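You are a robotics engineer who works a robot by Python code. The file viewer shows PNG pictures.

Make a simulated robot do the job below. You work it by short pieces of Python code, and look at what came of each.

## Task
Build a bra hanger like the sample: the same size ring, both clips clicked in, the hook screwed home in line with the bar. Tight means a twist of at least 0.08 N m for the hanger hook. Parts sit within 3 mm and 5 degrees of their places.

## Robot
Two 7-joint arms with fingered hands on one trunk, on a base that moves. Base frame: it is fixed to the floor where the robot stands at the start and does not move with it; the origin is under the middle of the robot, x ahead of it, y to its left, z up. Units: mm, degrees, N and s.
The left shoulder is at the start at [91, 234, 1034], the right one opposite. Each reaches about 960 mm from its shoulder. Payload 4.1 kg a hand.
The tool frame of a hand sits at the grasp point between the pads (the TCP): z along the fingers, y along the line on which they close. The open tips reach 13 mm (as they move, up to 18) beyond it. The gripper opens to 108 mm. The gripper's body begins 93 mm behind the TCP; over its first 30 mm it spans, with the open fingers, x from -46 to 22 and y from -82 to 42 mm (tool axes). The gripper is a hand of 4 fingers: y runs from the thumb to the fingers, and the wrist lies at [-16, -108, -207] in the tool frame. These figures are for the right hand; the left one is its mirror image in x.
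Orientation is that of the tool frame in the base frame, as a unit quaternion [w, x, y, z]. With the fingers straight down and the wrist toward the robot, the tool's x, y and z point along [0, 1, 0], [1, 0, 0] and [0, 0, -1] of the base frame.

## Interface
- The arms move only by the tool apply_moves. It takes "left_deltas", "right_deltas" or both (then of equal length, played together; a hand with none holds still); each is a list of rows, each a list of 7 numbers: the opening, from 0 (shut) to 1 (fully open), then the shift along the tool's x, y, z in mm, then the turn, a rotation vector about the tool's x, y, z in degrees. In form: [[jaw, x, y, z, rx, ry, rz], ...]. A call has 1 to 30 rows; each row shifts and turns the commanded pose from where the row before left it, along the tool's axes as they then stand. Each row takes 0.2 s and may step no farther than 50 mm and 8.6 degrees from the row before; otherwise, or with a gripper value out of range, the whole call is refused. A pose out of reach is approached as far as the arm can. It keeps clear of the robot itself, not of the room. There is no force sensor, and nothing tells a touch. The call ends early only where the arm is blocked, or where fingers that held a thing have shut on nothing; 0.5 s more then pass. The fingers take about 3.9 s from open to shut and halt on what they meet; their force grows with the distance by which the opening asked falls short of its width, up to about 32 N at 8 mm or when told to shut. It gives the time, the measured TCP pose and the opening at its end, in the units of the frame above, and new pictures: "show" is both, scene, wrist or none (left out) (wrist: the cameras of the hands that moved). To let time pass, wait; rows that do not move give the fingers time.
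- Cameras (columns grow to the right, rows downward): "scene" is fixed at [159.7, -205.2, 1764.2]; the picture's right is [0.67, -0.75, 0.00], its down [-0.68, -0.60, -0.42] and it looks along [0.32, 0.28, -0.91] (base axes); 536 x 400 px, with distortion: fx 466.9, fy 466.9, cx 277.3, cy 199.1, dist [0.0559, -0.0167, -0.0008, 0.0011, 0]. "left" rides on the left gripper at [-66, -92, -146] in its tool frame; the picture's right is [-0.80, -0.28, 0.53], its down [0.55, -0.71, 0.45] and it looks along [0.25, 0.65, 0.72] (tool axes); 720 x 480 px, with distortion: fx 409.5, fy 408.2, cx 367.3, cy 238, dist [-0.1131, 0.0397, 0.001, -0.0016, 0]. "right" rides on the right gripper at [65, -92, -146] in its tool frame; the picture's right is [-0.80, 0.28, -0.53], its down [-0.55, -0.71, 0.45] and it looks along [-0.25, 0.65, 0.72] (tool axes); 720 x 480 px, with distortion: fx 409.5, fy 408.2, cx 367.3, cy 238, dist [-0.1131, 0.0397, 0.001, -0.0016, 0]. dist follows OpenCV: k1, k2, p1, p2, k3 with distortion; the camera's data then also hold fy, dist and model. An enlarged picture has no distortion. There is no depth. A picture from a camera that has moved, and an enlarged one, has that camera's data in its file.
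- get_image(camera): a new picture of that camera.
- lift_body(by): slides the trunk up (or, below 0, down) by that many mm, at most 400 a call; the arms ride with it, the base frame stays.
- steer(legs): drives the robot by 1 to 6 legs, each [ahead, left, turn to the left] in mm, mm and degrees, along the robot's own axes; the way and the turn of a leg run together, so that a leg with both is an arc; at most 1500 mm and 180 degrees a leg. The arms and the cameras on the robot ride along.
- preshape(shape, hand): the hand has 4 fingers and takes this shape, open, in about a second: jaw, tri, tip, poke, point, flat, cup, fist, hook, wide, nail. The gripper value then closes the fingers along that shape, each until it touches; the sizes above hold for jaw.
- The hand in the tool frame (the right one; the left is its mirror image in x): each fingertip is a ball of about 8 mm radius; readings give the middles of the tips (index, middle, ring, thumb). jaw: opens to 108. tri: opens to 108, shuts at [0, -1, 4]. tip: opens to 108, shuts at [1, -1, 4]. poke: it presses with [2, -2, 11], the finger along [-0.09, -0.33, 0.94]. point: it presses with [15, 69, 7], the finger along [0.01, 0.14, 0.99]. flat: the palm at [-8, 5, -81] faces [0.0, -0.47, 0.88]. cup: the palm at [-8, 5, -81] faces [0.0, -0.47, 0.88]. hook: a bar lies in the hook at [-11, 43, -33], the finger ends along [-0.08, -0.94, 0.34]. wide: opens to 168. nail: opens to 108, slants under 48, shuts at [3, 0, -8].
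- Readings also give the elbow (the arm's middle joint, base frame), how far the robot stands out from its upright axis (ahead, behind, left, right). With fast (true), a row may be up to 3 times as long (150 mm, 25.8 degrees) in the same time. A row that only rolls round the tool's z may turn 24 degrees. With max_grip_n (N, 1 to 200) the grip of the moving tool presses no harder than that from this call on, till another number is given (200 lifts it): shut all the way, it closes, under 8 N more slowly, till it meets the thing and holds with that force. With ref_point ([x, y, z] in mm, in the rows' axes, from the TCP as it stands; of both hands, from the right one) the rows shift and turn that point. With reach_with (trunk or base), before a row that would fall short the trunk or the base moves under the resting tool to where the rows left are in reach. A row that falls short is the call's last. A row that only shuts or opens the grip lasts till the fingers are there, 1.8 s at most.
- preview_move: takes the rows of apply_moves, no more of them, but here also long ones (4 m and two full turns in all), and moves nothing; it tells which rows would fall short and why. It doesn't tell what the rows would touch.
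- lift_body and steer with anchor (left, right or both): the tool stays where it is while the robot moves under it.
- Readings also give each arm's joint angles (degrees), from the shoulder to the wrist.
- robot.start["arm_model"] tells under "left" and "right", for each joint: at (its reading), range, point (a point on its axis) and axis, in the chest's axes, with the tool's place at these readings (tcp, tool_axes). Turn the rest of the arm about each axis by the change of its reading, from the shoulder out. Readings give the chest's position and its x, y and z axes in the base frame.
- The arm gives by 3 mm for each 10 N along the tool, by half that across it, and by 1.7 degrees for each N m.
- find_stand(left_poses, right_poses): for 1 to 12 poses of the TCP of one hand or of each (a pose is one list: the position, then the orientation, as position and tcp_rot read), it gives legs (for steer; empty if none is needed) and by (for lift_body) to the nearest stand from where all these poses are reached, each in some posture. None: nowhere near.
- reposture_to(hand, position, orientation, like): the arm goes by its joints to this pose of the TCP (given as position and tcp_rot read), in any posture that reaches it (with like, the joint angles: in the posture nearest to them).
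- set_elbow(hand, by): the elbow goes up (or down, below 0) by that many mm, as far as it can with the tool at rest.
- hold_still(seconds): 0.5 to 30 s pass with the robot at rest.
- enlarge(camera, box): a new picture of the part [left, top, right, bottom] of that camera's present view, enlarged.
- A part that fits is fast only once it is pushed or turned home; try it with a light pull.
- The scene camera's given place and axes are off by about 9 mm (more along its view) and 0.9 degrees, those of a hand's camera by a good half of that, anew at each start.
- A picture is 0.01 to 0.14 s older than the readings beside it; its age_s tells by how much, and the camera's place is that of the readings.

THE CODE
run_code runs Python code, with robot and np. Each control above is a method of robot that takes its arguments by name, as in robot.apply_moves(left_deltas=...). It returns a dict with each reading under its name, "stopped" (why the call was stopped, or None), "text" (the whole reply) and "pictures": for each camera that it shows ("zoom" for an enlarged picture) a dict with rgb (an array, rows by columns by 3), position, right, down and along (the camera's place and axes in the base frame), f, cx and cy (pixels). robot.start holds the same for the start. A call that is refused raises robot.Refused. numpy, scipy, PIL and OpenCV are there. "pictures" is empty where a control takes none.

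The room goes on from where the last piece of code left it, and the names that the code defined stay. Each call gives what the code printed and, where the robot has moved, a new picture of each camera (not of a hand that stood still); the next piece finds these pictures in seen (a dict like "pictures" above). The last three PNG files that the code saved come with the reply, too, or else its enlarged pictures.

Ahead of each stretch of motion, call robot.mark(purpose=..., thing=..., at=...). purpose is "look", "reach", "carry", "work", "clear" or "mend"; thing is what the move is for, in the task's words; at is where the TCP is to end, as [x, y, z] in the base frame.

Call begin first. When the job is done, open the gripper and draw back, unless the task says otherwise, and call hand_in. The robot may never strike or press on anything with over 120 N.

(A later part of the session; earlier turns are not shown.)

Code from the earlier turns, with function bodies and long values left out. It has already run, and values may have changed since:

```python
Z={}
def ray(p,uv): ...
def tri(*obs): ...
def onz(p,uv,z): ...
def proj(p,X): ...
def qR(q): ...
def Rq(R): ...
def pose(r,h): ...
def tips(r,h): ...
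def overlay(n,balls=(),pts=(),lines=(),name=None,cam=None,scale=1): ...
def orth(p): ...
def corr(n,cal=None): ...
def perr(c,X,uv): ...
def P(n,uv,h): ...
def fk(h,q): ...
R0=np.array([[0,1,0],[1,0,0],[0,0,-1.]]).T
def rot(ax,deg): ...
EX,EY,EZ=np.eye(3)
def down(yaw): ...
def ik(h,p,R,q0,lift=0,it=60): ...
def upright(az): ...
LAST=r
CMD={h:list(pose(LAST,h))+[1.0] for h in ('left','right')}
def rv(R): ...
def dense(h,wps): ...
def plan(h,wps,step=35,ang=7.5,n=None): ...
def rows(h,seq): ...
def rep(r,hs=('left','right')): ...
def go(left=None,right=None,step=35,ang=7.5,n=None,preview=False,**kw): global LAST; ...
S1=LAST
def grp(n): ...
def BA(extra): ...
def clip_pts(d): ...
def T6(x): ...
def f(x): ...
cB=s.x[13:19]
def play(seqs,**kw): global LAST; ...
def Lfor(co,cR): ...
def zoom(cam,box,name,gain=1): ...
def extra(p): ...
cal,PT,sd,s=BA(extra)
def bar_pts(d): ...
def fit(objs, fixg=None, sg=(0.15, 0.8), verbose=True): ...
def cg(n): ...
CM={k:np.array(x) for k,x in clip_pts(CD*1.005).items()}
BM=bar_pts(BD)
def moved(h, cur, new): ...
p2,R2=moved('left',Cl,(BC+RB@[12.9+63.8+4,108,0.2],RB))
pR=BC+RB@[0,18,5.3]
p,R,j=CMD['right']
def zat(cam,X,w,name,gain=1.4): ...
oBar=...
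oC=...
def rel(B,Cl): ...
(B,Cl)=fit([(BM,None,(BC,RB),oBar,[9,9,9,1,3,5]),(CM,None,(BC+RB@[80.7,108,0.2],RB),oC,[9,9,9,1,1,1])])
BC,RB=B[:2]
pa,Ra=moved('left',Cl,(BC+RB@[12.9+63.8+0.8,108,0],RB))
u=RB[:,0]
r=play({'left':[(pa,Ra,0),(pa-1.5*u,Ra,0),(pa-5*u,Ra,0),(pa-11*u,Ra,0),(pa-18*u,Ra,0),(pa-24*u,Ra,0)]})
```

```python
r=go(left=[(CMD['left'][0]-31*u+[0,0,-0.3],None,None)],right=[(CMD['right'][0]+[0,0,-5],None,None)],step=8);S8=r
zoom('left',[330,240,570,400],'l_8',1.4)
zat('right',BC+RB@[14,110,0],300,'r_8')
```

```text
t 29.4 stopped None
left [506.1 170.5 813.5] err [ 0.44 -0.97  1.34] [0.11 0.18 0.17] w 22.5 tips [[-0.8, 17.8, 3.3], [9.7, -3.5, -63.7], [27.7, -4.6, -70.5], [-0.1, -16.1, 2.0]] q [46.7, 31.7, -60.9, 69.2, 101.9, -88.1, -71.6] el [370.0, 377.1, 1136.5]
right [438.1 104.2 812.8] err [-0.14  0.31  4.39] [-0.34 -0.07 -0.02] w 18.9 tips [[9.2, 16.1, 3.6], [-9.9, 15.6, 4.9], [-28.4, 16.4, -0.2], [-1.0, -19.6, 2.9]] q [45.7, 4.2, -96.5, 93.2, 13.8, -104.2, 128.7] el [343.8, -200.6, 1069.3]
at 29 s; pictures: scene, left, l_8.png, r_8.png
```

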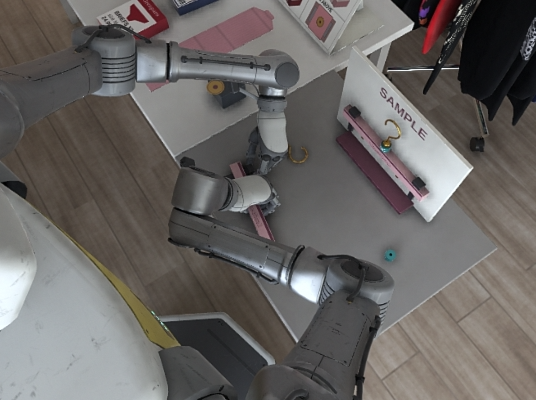

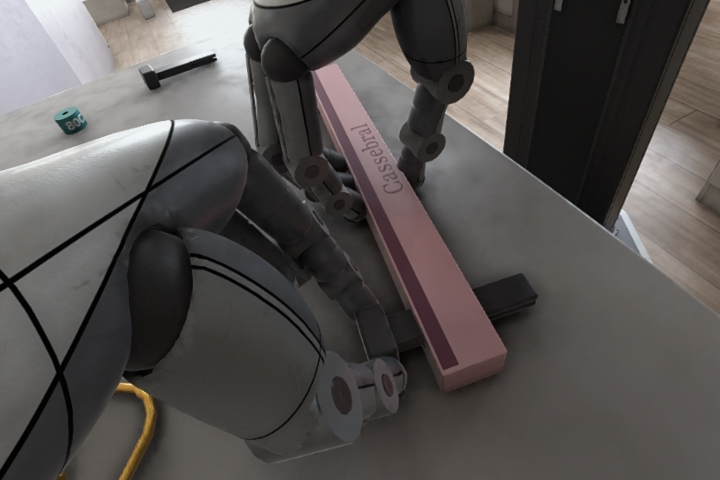

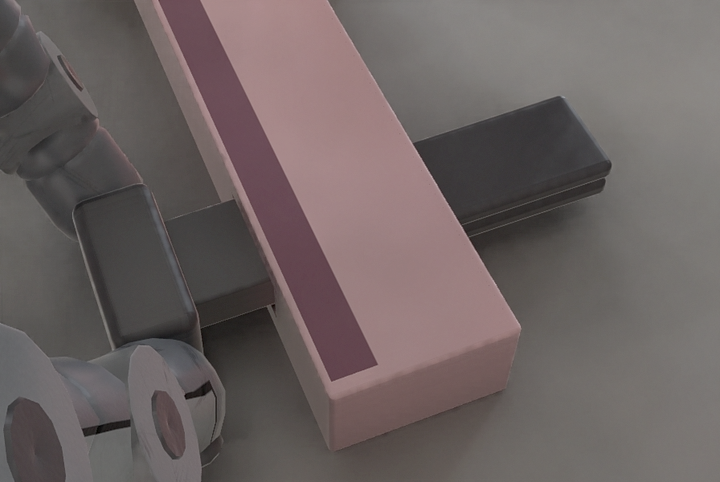

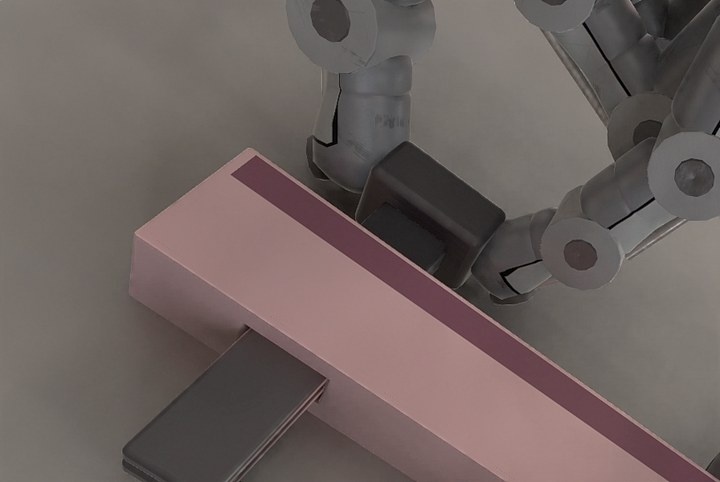

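```python
pl,Rl,_=CMD['left'];pr,Rr,_=CMD['right']
r=play({'left':[(pl-d*u,Rl,0) for d in (1,3,6,9,11.5)],'right':[(pr-[0,0,d],Rr,0) for d in (3,4,4,4,4)]},max_grip_n=30);S9=r
zoom('left',[330,240,570,400],'l_9',1.4)
zat('right',BC+RB@[14,110,0],300,'r_9')
```

```text
t 30.9 stopped None
left [496.9 177.2 813.7] err [1.55 0.62 1.7 ] [0.19 0.02 0.16] w 20.1 tips [[-1.2, 17.6, 3.8], [9.7, -3.5, -63.7], [27.7, -4.6, -70.5], [0.1, -16.9, 1.6]] q [45.5, 33.3, -60.9, 72.2, 101.6, -87.4, -70.6] el [364.8, 389.2, 1134.4]
right [438.3 105.  812.8] err [0.06 1.11 8.39] [-0.18 -0.11 -0.02] w 19.8 tips [[8.3, 16.2, 4.4], [-9.5, 15.7, 2.9], [-28.8, 15.1, -0.4], [-1.4, -21.0, 1.6]] q [45.7, 4.3, -96.5, 93.0, 13.6, -103.8, 128.6] el [346.3, -202.3, 1071.5]
at 31 s; pictures: scene, left, l_9.png, r_9.png
```

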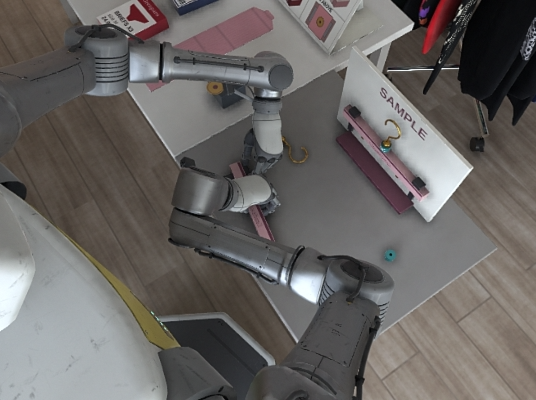

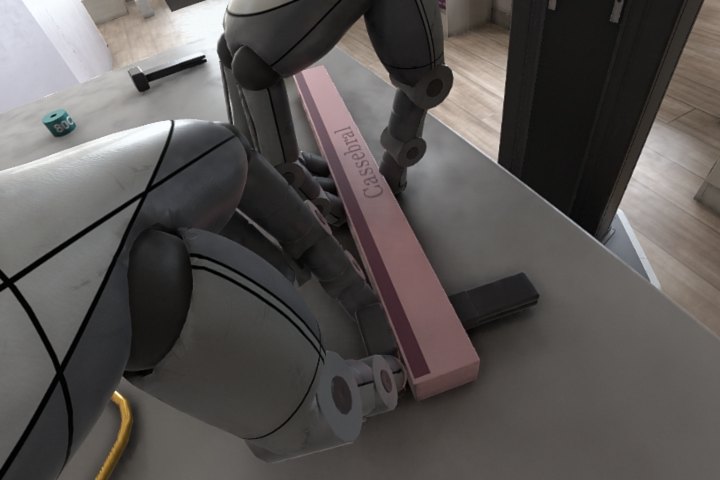

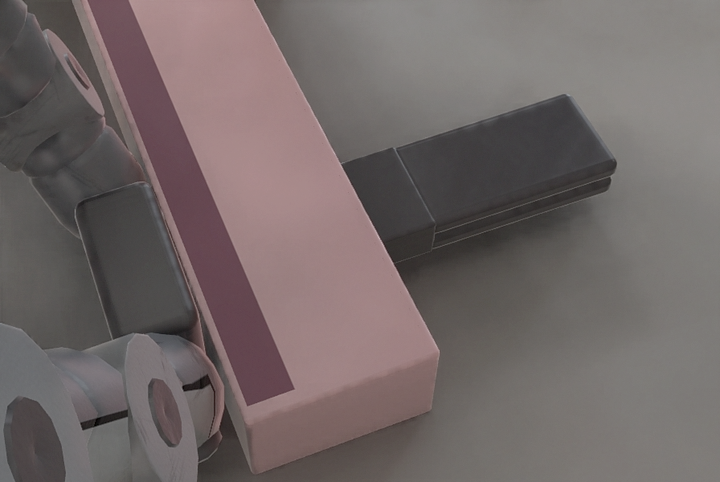

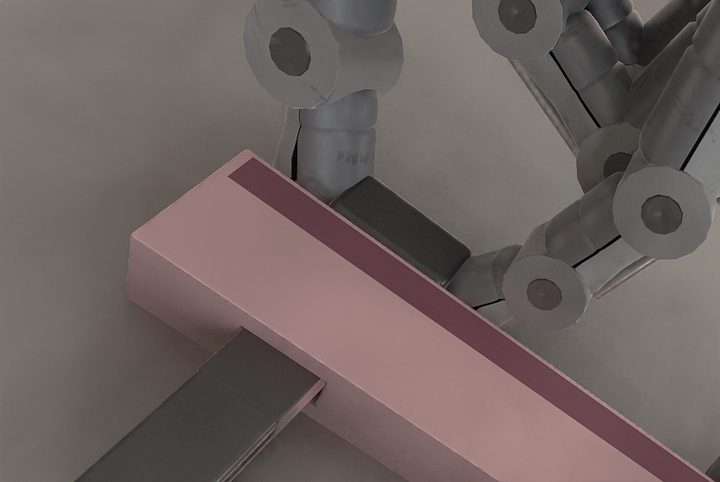

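```python
oBar=[('l_9',dict(stLt=(247,406),stLb=(295,389),Lfb=(440,350),Lft=(247,420),Lbb=(432,409),Lbt=(253,475))),
('r_9',dict(stLt=(253,157),stLb=(228,177),Lfb=(131,234),Lft=(249,148),Lbb=(126,296)))]
oC=[('l_9',dict(snt=(436,224),sft=(394,148),snb=(433,249),tft=(571,93),tnt=(619,160),tnb=(610,192))),('r_9',dict(snt=(198,369),sft=(276,424),hnl=(369,173),hfl=(473,251)))]
(B,Cl)=fit([(BM,None,(BC,RB),oBar,[9,9,9,1,3,5]),(CM,None,(BC+RB@[13,108,0.2],RB),oC,[9,9,9,3,3,3])])
rel(B,Cl)
zoom('left',[340,290,460,370],'l_9z',1.6)
```

```text
groups {'l[540.8 258.7 972.6]': array([ 0.02,  0.07,  0.02,  0.75, -0.06,  0.29]), 'r[378.5 202.5 958.1]': array([ 0.06,  0.02,  0.01,  0.37, -0.69,  0.24])}
bar [428.08  88.47 807.53] [  0.2   -0.35 -26.13]
clip in bar [ 12.93 107.82  -0.01] [ 0.32 -0.64 -0.93] tip [-50.86 108.85  -0.71]
at 31 s; pictures: l_9z.png
```

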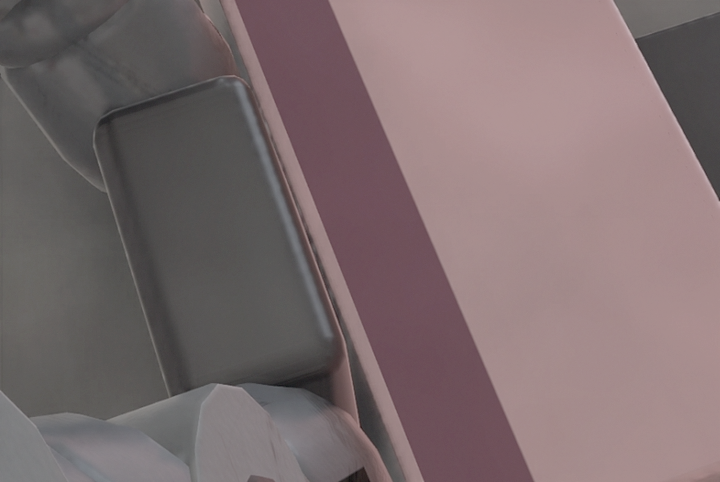

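```python
BC,RB=B[:2]
pl,Rl,_=CMD['left']
r=play({'left':[(pl-d*u,Rl,0) for d in (1.5,3)]})
zoom('left',[330,240,570,400],'l_10',1.4)
r=play({'left':[(pl-d*u,Rl,0) for d in (0.5,-2,-4)]})
zoom('left',[330,240,570,400],'l_11',1.4)
zat('right',BC+RB@[14,110,0],300,'r_11')
```

```text
t 31.8 stopped None
left [495.  176.8 812.1] err [ 2.34 -1.11  0.14] [ 0.17 -0.09  0.16] w 20.1 tips [[-1.2, 17.6, 3.8], [9.7, -3.5, -63.7], [27.7, -4.6, -70.5], [0.1, -16.9, 1.6]] q [45.3, 33.7, -60.8, 72.9, 101.5, -87.2, -70.5] el [363.2, 391.3, 1136.1]
t 32.9 stopped None
left [498.  176.  813.3] err [-0.94  1.2   1.24] [0.41 0.23 0.34] w 20.1 tips [[-1.2, 17.6, 3.8], [9.7, -3.5, -63.7], [27.7, -4.6, -70.5], [0.1, -16.9, 1.6]] q [45.7, 32.9, -60.8, 71.4, 101.6, -87.8, -70.6] el [367.3, 386.9, 1132.9]
at 33 s; pictures: scene, l_10.png, l_11.png, r_11.png
```

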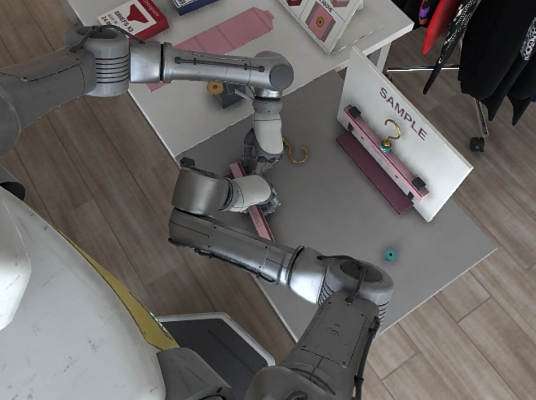

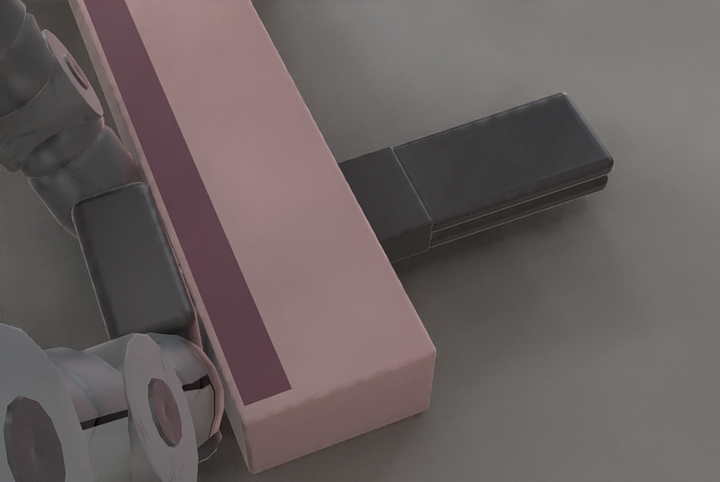

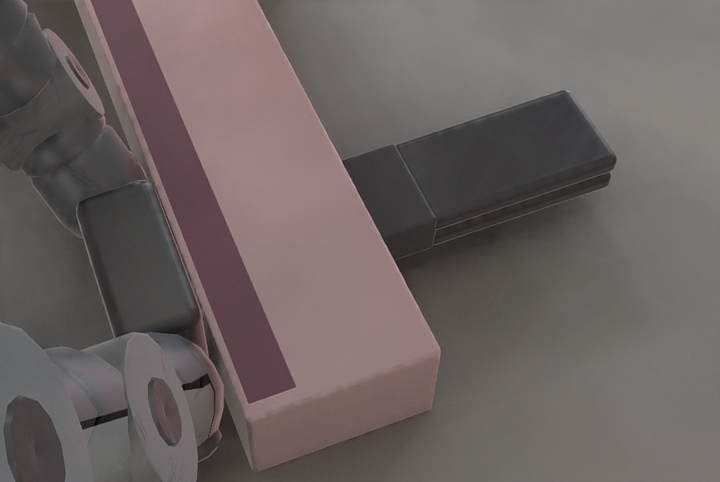

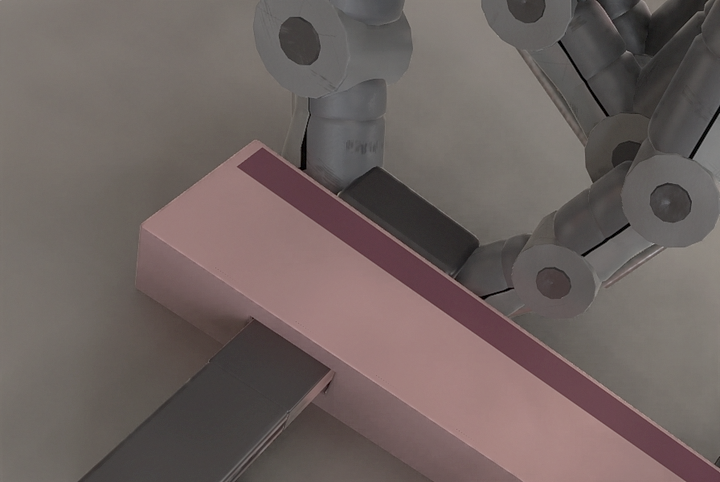

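```python
T=799
HS=np.array([[0,22,2,10],[0,-22,2,10],[0,35,-20,13],[0,42,-48,14],[-20,40,-40,16],[-30,35,-30,14],[-2,-35,-22,13],[-4,-45,-55,16],[-12,10,-95,36],[-10,-45,-100,36],[-14,-35,-125,42],[-16,-70,-160,42],[-16,-108,-207,52],[66,-96,-152,24],[35,-100,-165,16]],float)
def spheres(h,p,R):
    s=HS.copy()
    if h=='left': s[:,0]*=-1
    return p+s[:,:3]@R.T,s[:,3]
BN=np.cross(PT['bL']-PT['bR'],EZ);BN/=np.linalg.norm(BN)
def check(left=None,right=None,step=35,ang=7.5):
    w={'left':left or [(None,None,None)],'right':right or [(None,None,None)]}
    N=max(len(plan(h,x,step,ang)) for h,x in w.items());seq={h:plan(h,x,step,ang,N) for h,x in w.items()}
    q={h:LAST[h+'_joint angles'] for h in w};out=[]
    for k in range(N):
        S={};m=[]
        for h in w:
            p,R,_=seq[h][k];q[h],e,mg,el=ik(h,p,R,q[h],330,it=14);m.append(mg if e<.01 else -99)
            c,rd=spheres(h,p,R);wr=c[12]
            S[h]=(np.vstack([c]+[wr+(el-wr)*f for f in (.2,.4,.6,.8,1)]),np.r_[rd,[45,45,48,55,62]])
        D=np.linalg.norm(S['left'][0][:,None]-S['right'][0][None],axis=2)-S['left'][1][:,None]-S['right'][1][None]
        bd=[]
        for h in w:
            c,rd=S[h];al=(PT['bL']-PT['bR']);Lb=np.linalg.norm(al);sv=(c-PT['bR'])@al/Lb
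            bd.append((np.sqrt(((c-PT['bR'])@BN)**2+np.maximum(0,np.maximum(-sv,sv-Lb))**2+np.maximum(0,c[:,2]-1052)**2)-rd).min())
        out.append([D.min()]+m+bd+[(S[h][0][2:,2]-S[h][1][2:]).min()-T for h in w])
    print('hands, marginL,R, boardL,R, tableL,R');print(np.array(out).T.round().astype(int))
cB[:3]+=PT['Bh']-np.array([462.98,-200.74,821.16]);pB,RBc=T6(cB)
RgR=RBc@down(90)@rot(EY,25);MIDR=np.array([-0.3,0,3.0])
pgB=pB+RBc@[8.3,0,1.5]-RgR@MIDR
pl,Rl,_=CMD['left'];pr,Rr,_=CMD['right']
BY=-26.3;RB=rot(EZ,BY);u=RB[:,0]
pH=BC+RB@[1.5,48,0];pH[2]=813.3
wl=[(pl-2.5*u+[0,0,35],Rl,0.36),(pl-5*u+[0,0,55],rot(EZ,12)@Rl,0.36),(pH+[0,0,50],down(BY-2.8),0.45)]
wr=[(pr+[0,0,45],Rr,0.42),([440,-40,885],down(25)@rot(EY,8),0.42),(pgB+[3,0,42],RgR,0.42)]
check(wl,wr);go(left=wl,right=wr,preview=True);print(pgB)
```

```text
hands, marginL,R, boardL,R, tableL,R
[[ 19  19  20  26  38  56  79 103 126 143 159 174 187 199 210 220 229 238 246]
 [ 28  29  31  34  38  43  48  43  38  33  29  26  24  22  21  20  19  19  18]
 [  8   5   7  10  14  19  25  21  19  18  19  20  22  25  27   8   1   1   4]
 [115 116 127 139 153 169 186 196 201 206 212 218 224 227 230 233 236 239 242]
 [252 252 250 248 242 234 226 217 209 202 192 180 169 158 145 134 125 117 111]
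 [ 34  49  59  67  69  70  70  71  72  72  72  72  72  72  72  71  71  71  71]
 [ 37  56  63  70  77  82  87  91  93  92  91  89  86  83  79  74  70  65  59]]
19 every row is in reach
left fingertips at the last pose, as now bent (base frame): [[465.0, 122.0, 859.0], [452.0, 140.0, 926.0], [460.0, 157.0, 934.0], [436.0, 139.0, 861.0]]
right fingertips at the last pose, as now bent (base frame): [[462.0, -186.0, 855.0], [479.0, -188.0, 849.0], [497.0, -191.0, 846.0], [467.0, -223.0, 853.0]]
[ 466.59 -202.55  812.95]
at 33 s; pictures: scene
```

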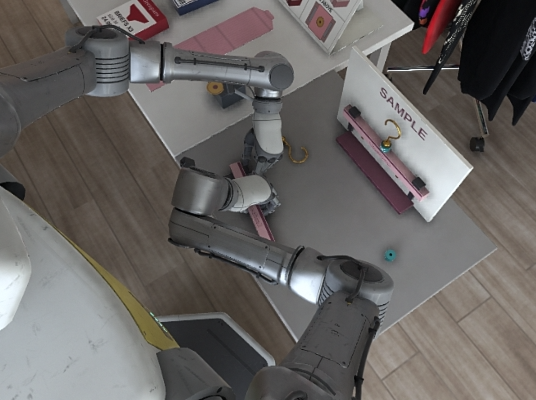

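```python
robot.mark(purpose='clear',thing='clip',at=[float(x) for x in pl+[0,0,35]])
r=play({'left':[(pl-2.5*u,Rl,0),(pl-2.5*u,Rl,0.36)],'right':[(pr+[0,0,7.5],Rr,0),(pr+[0,0,7.5],Rr,0.42)]})
robot.mark(purpose='reach',thing='second clip',at=[float(x) for x in pgB])
r=go(left=wl,right=wr)
r=robot.preshape(shape='tip',hand='right');r=robot.preshape(shape='jaw',hand='left');LAST=r
CMD['left'][2]=1;CMD['right'][2]=1;rep(r);S12=r
```

```text
t 34.8 stopped None
left [496.4 174.5 814.1] err [-0.3  -1.41  2.04] [0.25 0.26 0.15] w 42.2 tips [[0.3, 26.5, 4.0], [9.4, -4.3, -50.8], [27.0, -6.6, -60.9], [2.5, -28.8, 3.6]] q [45.5, 33.3, -60.8, 72.6, 101.5, -87.5, -70.1] el [363.7, 387.5, 1136.2]
right [438.  104.  811.9] err [-0.24  0.11 -0.01] [-0.15  0.05 -0.02] w 49.5 tips [[9.0, 34.5, 3.3], [-10.4, 29.1, 3.8], [-27.9, 29.7, 0.7], [-2.7, -33.3, 3.4]] q [45.5, 4.3, -96.3, 93.3, 13.7, -104.1, 128.5] el [346.1, -203.6, 1066.5]
t 39.6 stopped None
left [449.9 131.  863.5] err [-0.79  0.16  0.2 ] [-0.1  -0.06 -0.13] w 48.0 tips [[-0.2, 31.9, 3.9], [9.4, -4.3, -50.8], [27.0, -6.6, -60.9], [3.3, -31.5, 2.2]] q [7.3, 37.9, -51.5, 125.2, 7.6, -66.0, 36.1] el [137.8, 455.1, 1034.8]
right [ 470.5 -201.4  855.5] err [0.91 1.15 0.55] [-0.35 -0.09 -0.08] w 41.5 tips [[8.9, 29.7, 4.7], [-10.4, 29.1, 3.8], [-28.4, 31.0, 0.0], [-3.0, -30.4, 3.1]] q [74.5, 52.4, -132.2, 89.4, 0.9, 32.1, 71.4] el [397.7, -455.8, 1317.8]
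t 41.4 stopped None
left [449.7 131.3 863.5] err [-0.99  0.46  0.2 ] [-0.1  -0.06 -0.33] w 100.7 tips [[-8.0, 62.2, 2.8], [10.5, 55.1, 4.9], [28.0, 51.6, 1.6], [6.6, -60.5, 1.1]] q [7.3, 37.9, -51.4, 125.3, 7.6, -65.9, 36.1] el [137.8, 455.1, 1034.8]
right [ 470.4 -201.5  855.6] err [0.81 1.05 0.65] [-0.33 -0.1   0.03] w 103.1 tips [[1.0, 56.6, 5.7], [-10.6, -4.3, -49.3], [-27.7, -8.3, -58.8], [-7.1, -61.5, 1.5]] q [74.5, 52.4, -132.2, 89.4, 0.9, 32.1, 71.4] el [397.7, -455.8, 1317.8]
at 42 s; pictures: scene, right, left
```

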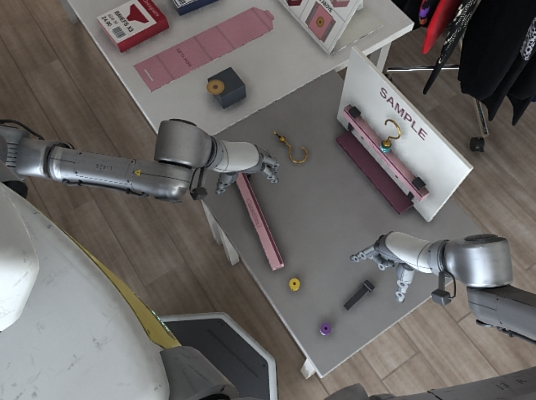

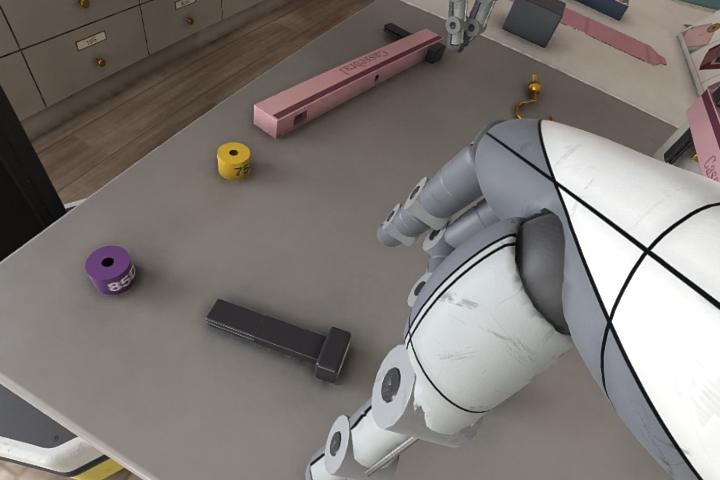

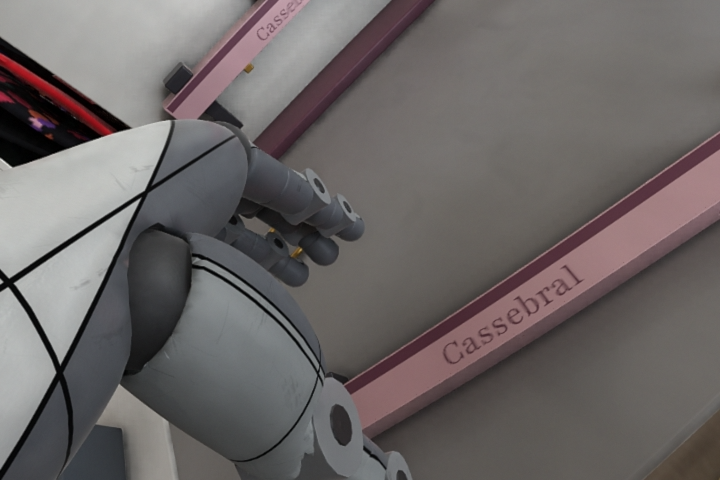

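```python
Z['l_12']=seen['left']
zoom('right',[190,270,430,430],'r_12',1.4)
zoom('scene',[335,240,435,315],'s_12',1.2)
zoom('right',[240,5,465,155],'r_12b',1.2)
```

```text
at 42 s; pictures: r_12.png, s_12.png, r_12b.png
```

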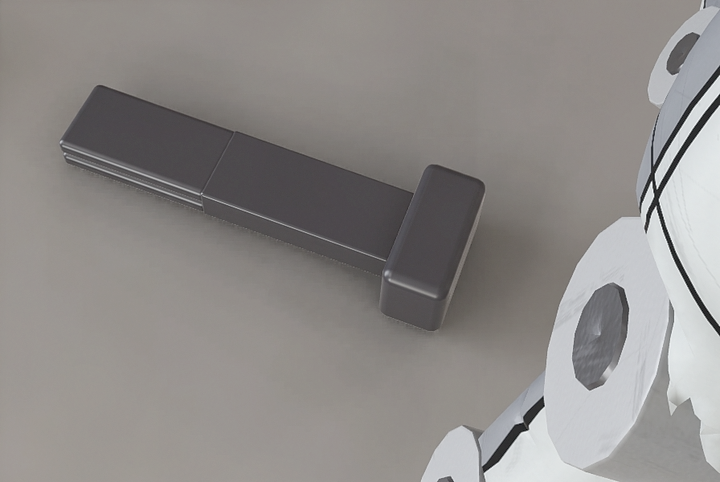

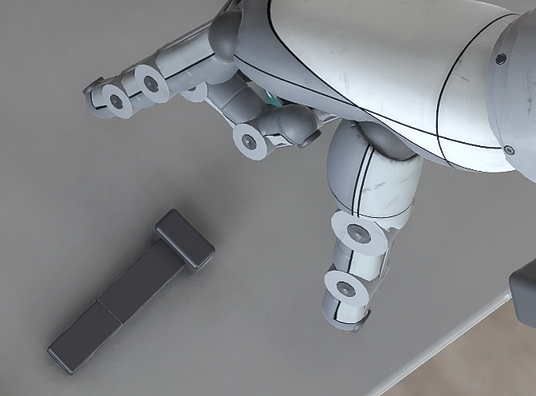

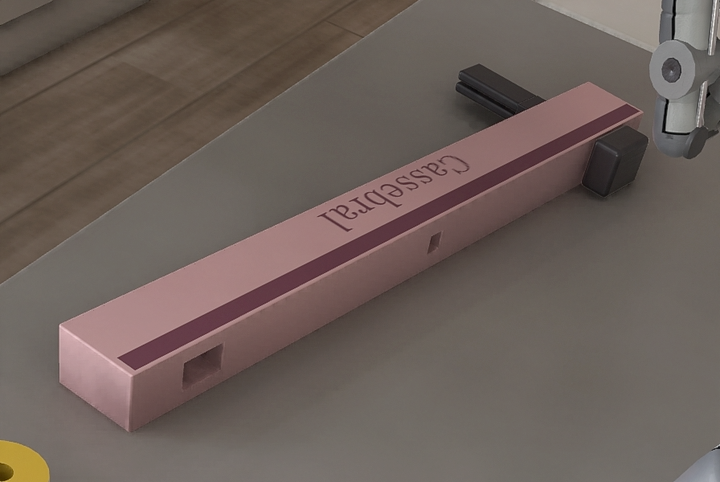

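```python
zoom('right',[340,170,490,270],'r_12f',1.2)
zoom('scene',[240,230,330,297],'s_12R',1.2)
zoom('scene',[200,140,300,215],'s_12L',1.2)
```

```text
at 42 s; pictures: r_12f.png, s_12R.png, s_12L.png
```

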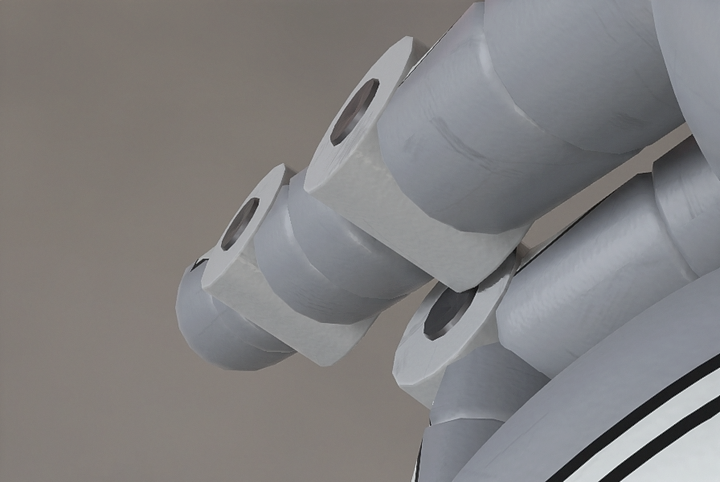

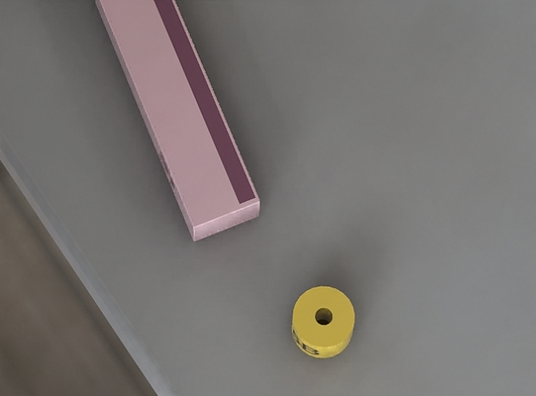

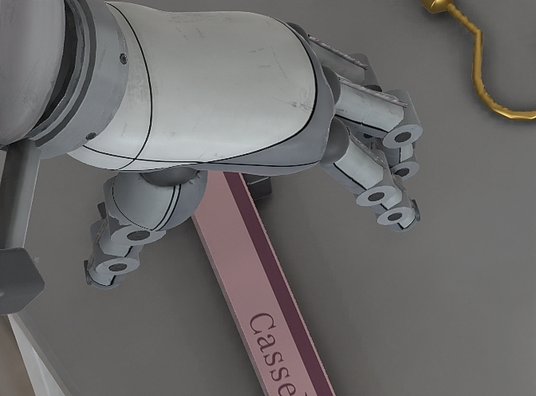

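```python
oBar=[('r_12b',dict(stRt=(134,369),stRb=(116,358),Rfb=(58,324),Rft=(132,374),Rbb=(59,381),Rbt=(129,433),stLt=(641,110),stLb=(627,103),Lfb=(587,81),slRfto=(184,363),slRbto=(182,391),slRfti=(223,343),slRbti=(221,370),hRf=(430,237),hRb=(427,254),hLf=(442,231),hLb=(439,249))),
('s_12R',dict(stRt=(255,198),stRb=(240,204),Rfb=(193,226),Rbb=(195,241)))]
oC=[('r_12',dict(snt=(236,131),sft=(202,193),tnt=(98,83),tft=(58,144),hnr=(429,162),hnl=(487,180),hfr=(381,275),hfl=(443,297))),('s_12',dict(snt=(98,299),sft=(122,324),hc=(185,238))),('s_clipB',dict(snt=(254,151),sft=(281,178),hc=(348,86)))]
(B,Cl)=fit([(BM,None,(BC,RB),oBar,[9,9,9,.05,.1,5]),(CM,None,(pB,RBc),oC,[9,9,9,.2,1,3])])
print(B[0],rv(B[1]),Cl[0],rv(Cl[1]),pB)
t=tips(S12,'right');it=tri((cg('r_12f'),(242,305)),(cg('s_12'),(107,99)));print(it,t[0])
print(perr(cg('s_12'),t[3],(345,308)))
tl=tips(S12,'left');print(perr(cg('s_12L'),tl[0],(397,212)),perr(cg('s_12L'),tl[3],(106,271)),perr(cg('r_12b'),tl[0],(677,134)))
print([tri((cg(a),uv),(cg('s_12'),uv2)) for a,uv,uv2 in [('r_12f',(354,111),(150,84)),('r_12f',(239,224),(117,102)),('r_12',(597,334),(358,233))]])
```

```text
resid r_12b Rbb [0.02 0.51]
  resid r_12b stLt [-0.28  0.41]
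  resid r_12b Lfb [ 0.77 -0.17]
  resid r_12b hRf [ 0.22 -0.41]
  resid r_12b hRb [-0.4   0.52]
  resid r_12b hLf [ 0.42 -0.63]
  resid r_12 hnr [-0.35 -0.31]
  resid r_12 hfl [0.46 0.08]
  groups {'r[ 449.9 -291.2 1016.4]': array([-0.31, -0.18,  0.08,  1.15, -0.08, -0.09])}
[427.68  87.57 808.85] [  0.03  -0.05 -26.74] [ 457.43 -201.47  808.66] [-0.12 -5.01 -6.86] [ 457.7  -201.5   807.93]
(array([ 475.55, -146.4 ,  851.4 ]), [0.26, 0.26]) [ 473.99 -144.95  850.46]
[-0.87 -0.3 ]
[0.88 0.4 ] [ 0.61 -1.14] [ 0.23 -3.37]
[(array([ 476.07, -158.13,  894.3 ]), [0.03, 0.03]), (array([ 471.12, -151.3 ,  868.86]), [0.13, 0.13]), (array([ 474.61, -249.13,  910.11]), [0.29, 0.29])]
at 42 s; pictures: none, as the robot has not moved
```

```python
BC,RB=B[:2];BY=-26.74;RB=rot(EZ,BY);u=RB[:,0];ClB=Cl
pH=BC+RB@[1.5,48,0];pH[2]=815
pgB=np.array([464.9,-202.5,812.9])
r=go(left=[(pH,down(BY-2.8),0.38)],right=[(pgB,RgR,0.3)],n=13);S13=r
zoom('right',[170,250,410,410],'r_13',1.4)
zoom('scene',[330,255,420,322],'s_13',1.2)
zat('right',pH,120,'r_13b',1.3)
```

```text
t 44.4 stopped None
left [449.8 130.2 816.1] err [-0.82  0.44  1.1 ] [-0.02  0.26 -0.1 ] w 39.4 tips [[-8.4, 27.4, 3.9], [10.6, 27.7, 4.2], [26.5, 29.1, -0.2], [2.1, -28.0, 2.9]] q [5.4, 35.9, -52.5, 117.8, 5.3, -59.0, 34.8] el [123.3, 441.6, 1027.6]
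right [ 463.6 -202.3  813.2] err [-1.3  0.2  0.3] [-0.44 -0.09  0.06] w 33.3 tips [[0.2, 24.0, 3.3], [-9.9, -3.4, -51.2], [-27.6, -8.7, -60.3], [-2.3, -24.9, 3.1]] q [69.2, 49.6, -130.6, 84.5, 1.8, 32.0, 68.8] el [396.6, -453.9, 1284.8]
at 44 s; pictures: scene, right, left, r_13.png, s_13.png, r_13b.png
```

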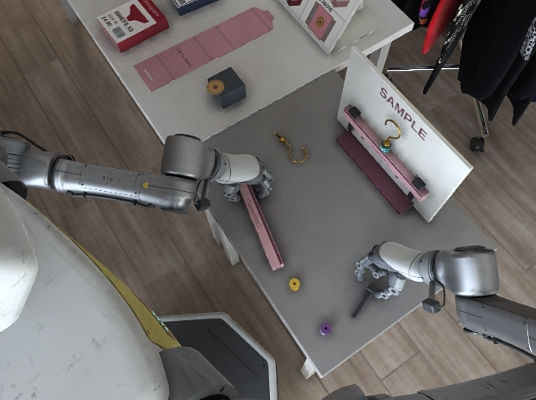

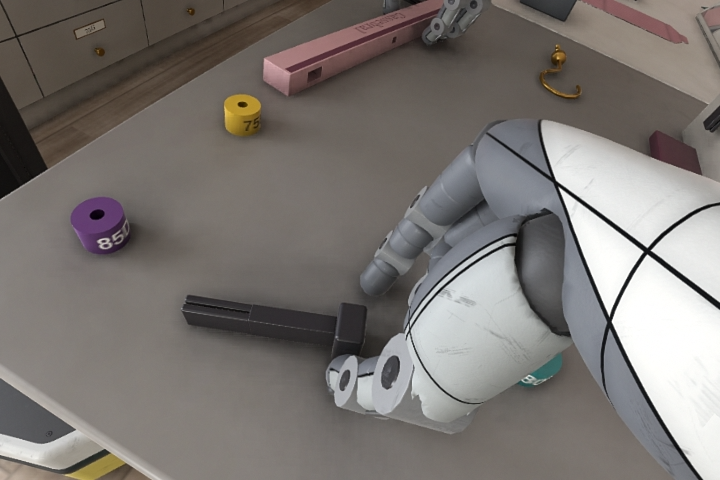

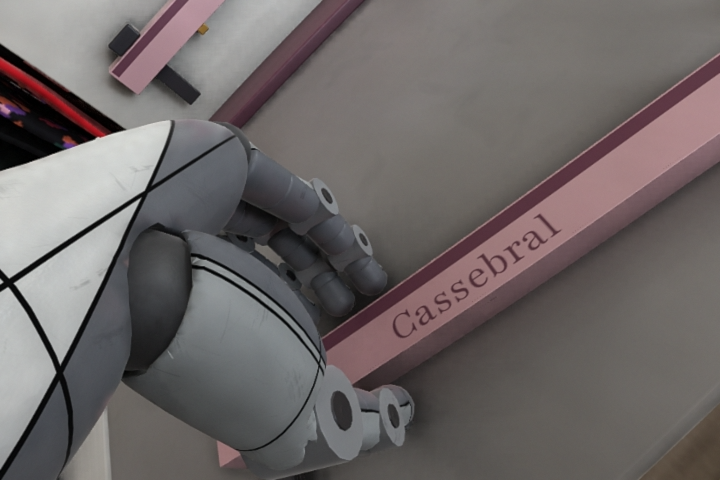

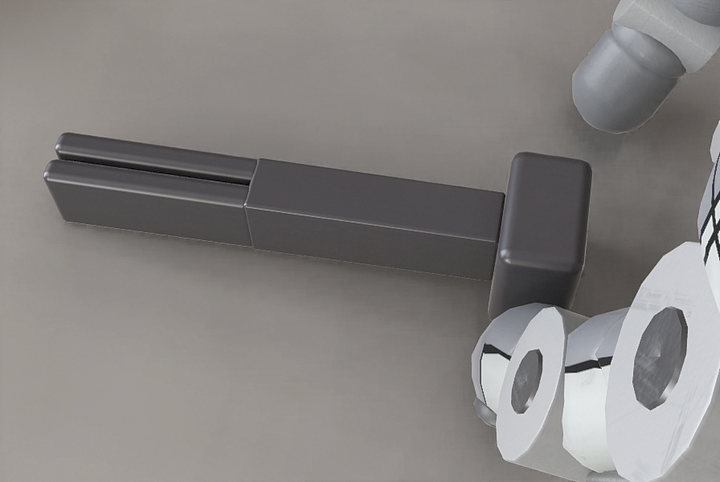

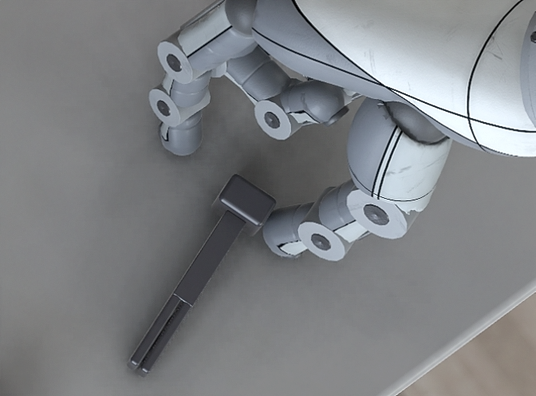

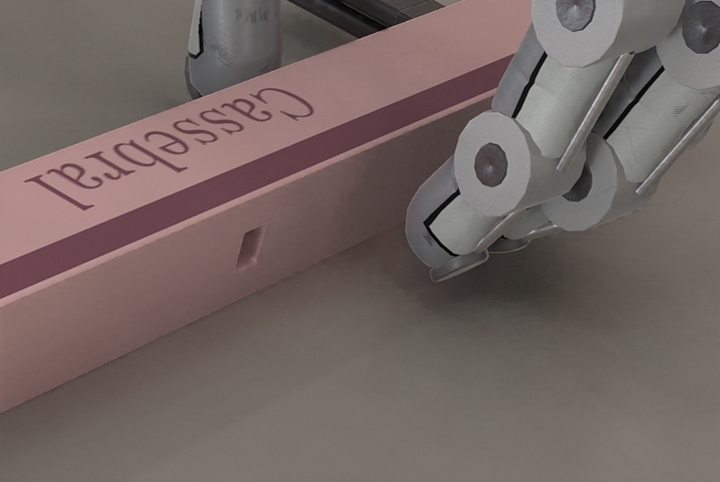

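```python
oC=[('r_13',dict(snt=(244,205),snb=(258,158),sft=(252,247),tnt=(42,173),tnb=(60,131),tft=(66,222),hnr=(499,258),hnl=(581,271),hnrb=(514,151),hnlb=(593,161))),('s_13',dict(snt=(192,305),snb=(173,293),hnlb=(236,173),hnl=(278,200)))]
oBar=[('r_13b',dict(hRf=(243,233),hRb=(234,272),hLf=(267,224),hLb=(257,263)))]
(B,Cl)=fit([(BM,None,(BC,RB),oBar,[.3,.3,.3,.05,.05,.05]),(CM,None,(pB+[0,-10,3],rot(EZ,5)@rot(EY,-4)@rot(EX,90)),oC,[15,15,15,.5,8,1])])
print(Cl[0],Cl[1],np.degrees(np.arctan2(Cl[1][1,0],Cl[1][0,0])))
it=tri((cg('r_13'),(615,91)),(cg('s_13'),(181,136)));th=tri((cg('r_13'),(531,361)),(cg('s_13'),(287,231)))
t=tips(S13,'right');print(it,th,t[0],t[3])
for X in (it[0],th[0],t[0],t[3]): print(Cl[1].T@(X-Cl[0]))
tl=tips(S13,'left');print([RB.T@(x-BC) for x in tl],perr(cg('r_13b'),tl[0],(452,218)))
print('middle PIP in left tool',(lambda X,p,R:R.T@(X-p))(tri((corr('l_1f'),(168,213)),(corr('s_1f'),(365,204)))[0],*pose(S1,'left')))
for k in ('p1','p2','p4','p5'): print(k,(lambda X,p,R:R.T@(X-p))(PT[k],*pose(S1,'left')))
zat('left',Cl[0]+[15,0,20],150,'l_13',1.3)
```

```text
resid r_13b hRb [-0.22  0.42]
  resid r_13 tft [-0.54 -0.26]
  groups {'r[ 443.5 -290.3  974.3]': array([-0.11, -0.06, -0.07,  0.42,  1.06, -0.78])}
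[ 453.09 -211.    810.93] [[ 0.99 -0.09  0.09]
 [ 0.09 -0.   -1.  ]
 [ 0.09  1.    0.  ]] 5.132917624840124
(array([ 465.69, -178.35,  808.05]), [0.15, 0.15]) (array([ 461.58, -227.58,  811.59]), [0.13, 0.13]) [ 465.01 -178.32  810.07] [ 461.79 -227.17  809.61]
[ 15.15  -4.14 -31.41]
[ 7.   -0.02 17.27]
[ 14.66  -2.07 -31.49]
[ 7.07 -2.03 16.88]
[array([27.5 , 38.24,  3.27]), array([28.76, 57.2 ,  2.92]), array([30.98, 73.02,  7.28]), array([-27.3 ,  51.54,   4.45])] [-0.92 -0.69]
middle PIP in left tool [  2.    34.78 -33.98]
p1 [-13.83  45.78 -38.72]
p2 [ -9.93  42.29 -11.67]
p4 [-13.32 -46.94 -57.31]
p5 [ -7.66 -44.17 -20.07]
at 44 s; pictures: l_13.png
```

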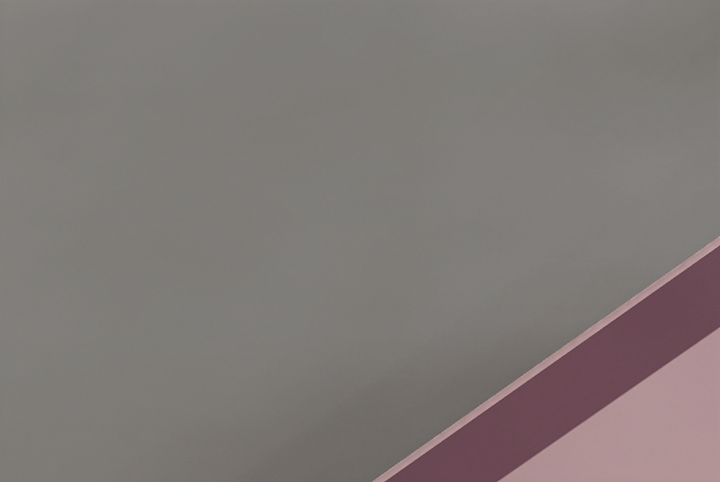

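```python
ClB=Cl
def RBair(az): return upright(az)@R0.T
SIDE=np.array([[-1,0,0],[0,0,1],[0,1,0.]]).T
qL=S13['left_joint angles'];qR_=S13['right_joint angles']
for H,az in [((520,110,1005),-30),((560,120,1005),-45),((560,60,1005),-45),((520,200,1005),-30),((520,250,1005),-45),((480,280,1005),-30),((480,300,1005),-55),((560,330,1005),-30)]:
    H=np.array(H,float);Rb=RBair(az);c=H-48*Rb[:,1]
    q,e,m,el=ik('left',H,upright(az),qL,330);print(H,az,'L',q.round(),round(m),round(e,3),el.round())
    q,e,m,el=ik('right',c+Rb@[90,-108,0],Rb@SIDE@rot(EY,35),qR_,330);print('   clip',q.round(),round(m),round(e,3),el.round())
    q,e,m,el=ik('right',c+Rb@[20,-108,0],Rb@SIDE@rot(EY,35),q,330);print('   clip',q.round(),round(m),round(e,3),el.round())
    out=[]
    for y in (90,130,170,200,170,130,90,60,30,0,-30,-60):
        q,e,m,el=ik('right',c+[0,0,100],down(y),q,330,it=30);out.append('%d:%d%s'%(y,m,'!' if e>.01 else ''))
    print('   screw',*out[3:]);out=[]
    for y in (0,-30,0,30,60,90,120,150,180):
        q,e,m,el=ik('right',c+[0,0,45],down(y)@rot(EY,50),q,330,it=30);out.append('%d:%d%s'%(y,m,'!' if e>.01 else ''))
    print('   hook',*out[1:])
```

```text
[ 520.  110. 1005.] -30 L [-11.   9. -24.  95.  -5.  46.  11.] 32 0.0 [ 24. 285. 966.]
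   clip [ 59.  64. -83. 119. -40.  30.  30.] 25 0.0 [ 340. -524. 1293.]
   clip [ 47.  58. -77. 112. -49.  34.  28.] 32 0.0 [ 322. -516. 1223.]
   screw 200:19 170:32 130:52 90:33 60:14 30:12 0:13 -30:16 -60:0!
   hook -30:18 0:14 30:21 60:40 90:32 120:9 150:0! 180:0!
[ 560.  120. 1005.] -45 L [  1.  22. -31.  87.   3.  53.  20.] 45 0.0 [110. 365. 983.]
   clip [ 70.  60. -97. 125. -47.   4.  46.] 19 0.0 [ 376. -496. 1327.]
   clip [ 57.  56. -90. 117. -59.   9.  49.] 27 0.0 [ 358. -495. 1250.]
   screw 200:15 170:28 130:52 90:36 60:13 30:18 0:20 -30:21 -60:4
   hook -30:23 0:20 30:27 60:47 90:28 120:0! 150:0! 180:0!
[ 560.   60. 1005.] -45 L [  2.  16. -33.  86.   1.  49.  17.] 39 0.0 [114. 327. 972.]
   clip [ 58.  69. -85. 125. -47.  15.  40.] 19 0.0 [ 313. -548. 1307.]
   clip [ 44.  63. -78. 118. -56.  19.  39.] 26 0.0 [ 294. -542. 1233.]
   screw 200:17 170:29 130:52 90:38 60:10 30:13 0:13 -30:19 -60:1
   hook -30:16 0:15 30:24 60:45 90:27 120:4 150:0! 180:0!
[ 520.  200. 1005.] -30 L [-12.  16. -18.  94.  -3.  50.  19.] 39 0.0 [ 21. 334. 976.]
   clip [ 69.  51. -91. 116. -43.  20.  38.] 28 0.0 [ 407. -451. 1296.]
   clip [ 56.  47. -84. 108. -54.  25.  39.] 36 0.0 [ 384. -448. 1218.]
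   screw 200:14 170:29 130:44 90:31 60:18 30:23 0:26 -30:19 -60:5
   hook -30:25 0:23 30:28 60:46 90:33 120:0! 150:0! 180:0!
[ 520.  250. 1005.] -45 L [ -5.  34. -27.  87.   8.  63.  26.] 52 0.0 [  71.  443. 1019.]
   clip [  84.   38. -109.  126.  -25.  -21.   35.] 18 0.0 [ 461. -351. 1345.]
   clip [  71.   35. -107.  121.  -25.  -19.   24.] 23 0.0 [ 444. -362. 1259.]
   screw 200:9 170:22 130:36 90:31 60:21 30:30 0:30 -30:21 -60:8
   hook -30:17 0:30 30:33 60:43 90:25 120:2! 150:0! 180:0!
[ 480.  280. 1005.] -30 L [-17.  23. -13.  95.  -1.  57.  24.] 46 0.0 [-13. 379. 997.]
   clip [  79.   39. -101.  117.  -41.    5.   44.] 27 0.0 [ 455. -365. 1324.]
   clip [ 68.  36. -97. 109. -54.   9.  47.] 35 0.0 [ 438. -368. 1247.]
   screw 200:10 170:21 130:34 90:28 60:25 30:30 0:26 -30:18 -60:7
   hook -30:14 0:26 30:31 60:42 90:25 120:3! 150:0! 180:0!
[ 480.  300. 1005.] -55 L [ -3.  46. -34.  83.  13.  76.  31.] 39 0.0 [  79.  500. 1063.]
   clip [  82.   19. -107.  131.  -10.  -52.   28.] 13 0.0 [ 475. -238. 1299.]
   clip [  61.   19. -102.  125.  -11.  -49.    8.] 19 0.0 [ 426. -275. 1166.]
   screw 200:4 170:16 130:29 90:35 60:33 30:27 0:20 -30:13 -60:5
   hook -30:9 0:22 30:34 60:38 90:21 120:2! 150:0! 180:0!
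[ 560.  330. 1005.] -30 L [ -5.  28. -13.  82.   5.  59.  26.] 51 0.0 [  69.  410. 1001.]
   clip [ 77.  32. -93.  99. -35.  17.  39.] 45 0.0 [ 464. -323. 1299.]
   clip [ 66.  28. -89.  92. -46.  21.  40.] 51 0.0 [ 444. -321. 1223.]
   screw 200:0! 170:0! 130:20! 90:25 60:14 30:25 0:20 -30:11 -60:0!
   hook -30:12 0:24 30:35 60:29 90:2! 120:0! 150:0! 180:0!
at 44 s; pictures: none, as the robot has not moved
```

```python
pr,Rr,_=CMD['right']
mid=ClB[0]+ClB[1]@[11,-2,-7.2];mt=Rr.T@(mid-pr);print(mt)
Rn=rot(EZ,5.1)@rot(EY,-5)@down(90)@rot(EY,35)
pn=ClB[0]+ClB[1]@[7.4,0.8,0]-Rn@[-1,-0.4,3.2]-(mid-pr-Rr@[-1,-0.4,3.2])
print(pn)
robot.mark(purpose='mend',thing='second clip',at=[float(x) for x in pn])
r=go(left=[(CMD['left'][0]+[0,0,-1.8],None,0.34)],right=[(pn,Rn,0.27)],ang=5)
zoom('right',[170,250,410,410],'r_14',1.4)
zoom('scene',[330,255,420,322],'s_14',1.2)
t=tips(r,'right')
for X in (t[0],t[3]): print(ClB[1].T@(X-ClB[0]))
```

```text
[ 0.16 -0.51  3.27]
[ 462.17 -209.91  815.32]
t 45.7 stopped None
left [448.9 130.2 813.1] err [-1.72  0.44 -0.1 ] [-0.17  0.3  -0.1 ] w 37.6 tips [[-7.7, 25.2, 3.9], [9.8, 25.9, 3.7], [27.4, 26.7, 0.5], [1.6, -26.4, 3.1]] q [5.4, 35.8, -52.5, 117.7, 5.2, -58.9, 34.8] el [125.0, 443.4, 1023.8]
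right [ 460.9 -209.8  816.4] err [-1.27  0.11  1.08] [-0.02 -0.06  0.13] w 29.0 tips [[0.6, 23.3, 5.0], [-9.9, -3.4, -51.2], [-27.6, -8.7, -60.3], [-0.8, -23.2, 2.9]] q [68.0, 43.0, -129.4, 69.1, -9.0, 53.7, 76.4] el [412.6, -419.0, 1255.1]
[  4.94   1.07 -23.79]
[ 7.37  1.83 22.71]
at 46 s; pictures: scene, right, r_14.png, s_14.png
```

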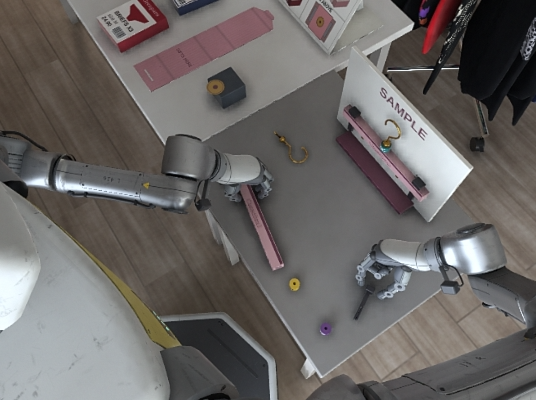

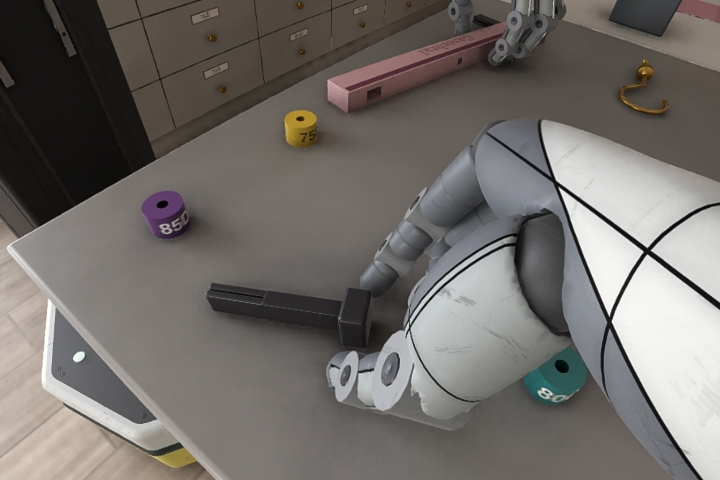

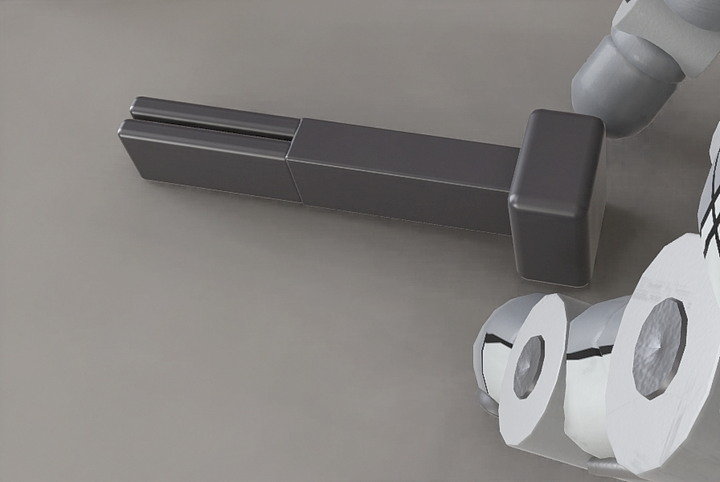

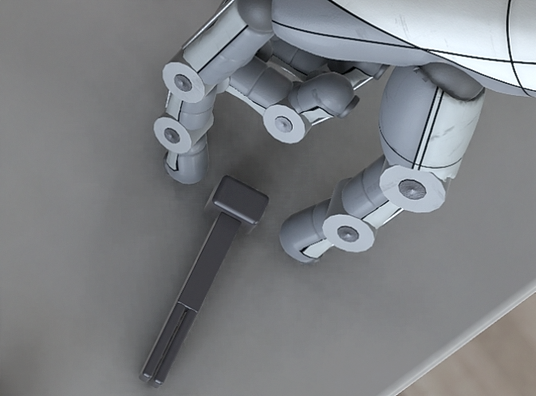

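```python
S14=LAST
oC=[('r_14',dict(snt=(287,156),snb=(302,118),sft=(303,205),tnt=(116,131),tnb=(135,95),tft=(143,180),hnr=(506,205),hnl=(588,216),hnrb=(530,108),hnlb=(606,118))),('s_14',dict(snt=(197,310),snb=(177,302),hnlb=(226,174),hnl=(271,195)))]
(Cl,)=fit([(CM,None,ClB[:2],oC,[15,15,15,.5,8,1])])
yw=np.degrees(np.arctan2(Cl[1][1,0],Cl[1][0,0]));print(Cl[0],yw)
it=tri((cg('r_14'),(614,96)),(cg('s_14'),(186,163)));th=tri((cg('r_14'),(532,352)),(cg('s_14'),(305,237)))
t=tips(S14,'right')
for X in (it[0],th[0],t[0],t[3]): print(Cl[1].T@(X-Cl[0]))
```

```text
resid s_14 snt [-0.27  0.45]
  resid s_14 hnl [-0.17  0.56]
  groups {'r[ 484.1 -298.7  976.5]': array([-0.07,  0.06, -0.07,  1.28,  0.3 , -0.69])}
[ 451.14 -209.74  812.69] 11.406306798823934
[ 10.63  -1.15 -22.07]
[ 7.04  2.31 25.57]
[  9.    -0.87 -21.5 ]
[ 6.35 -0.01 24.98]
at 46 s; pictures: none, as the robot has not moved
```

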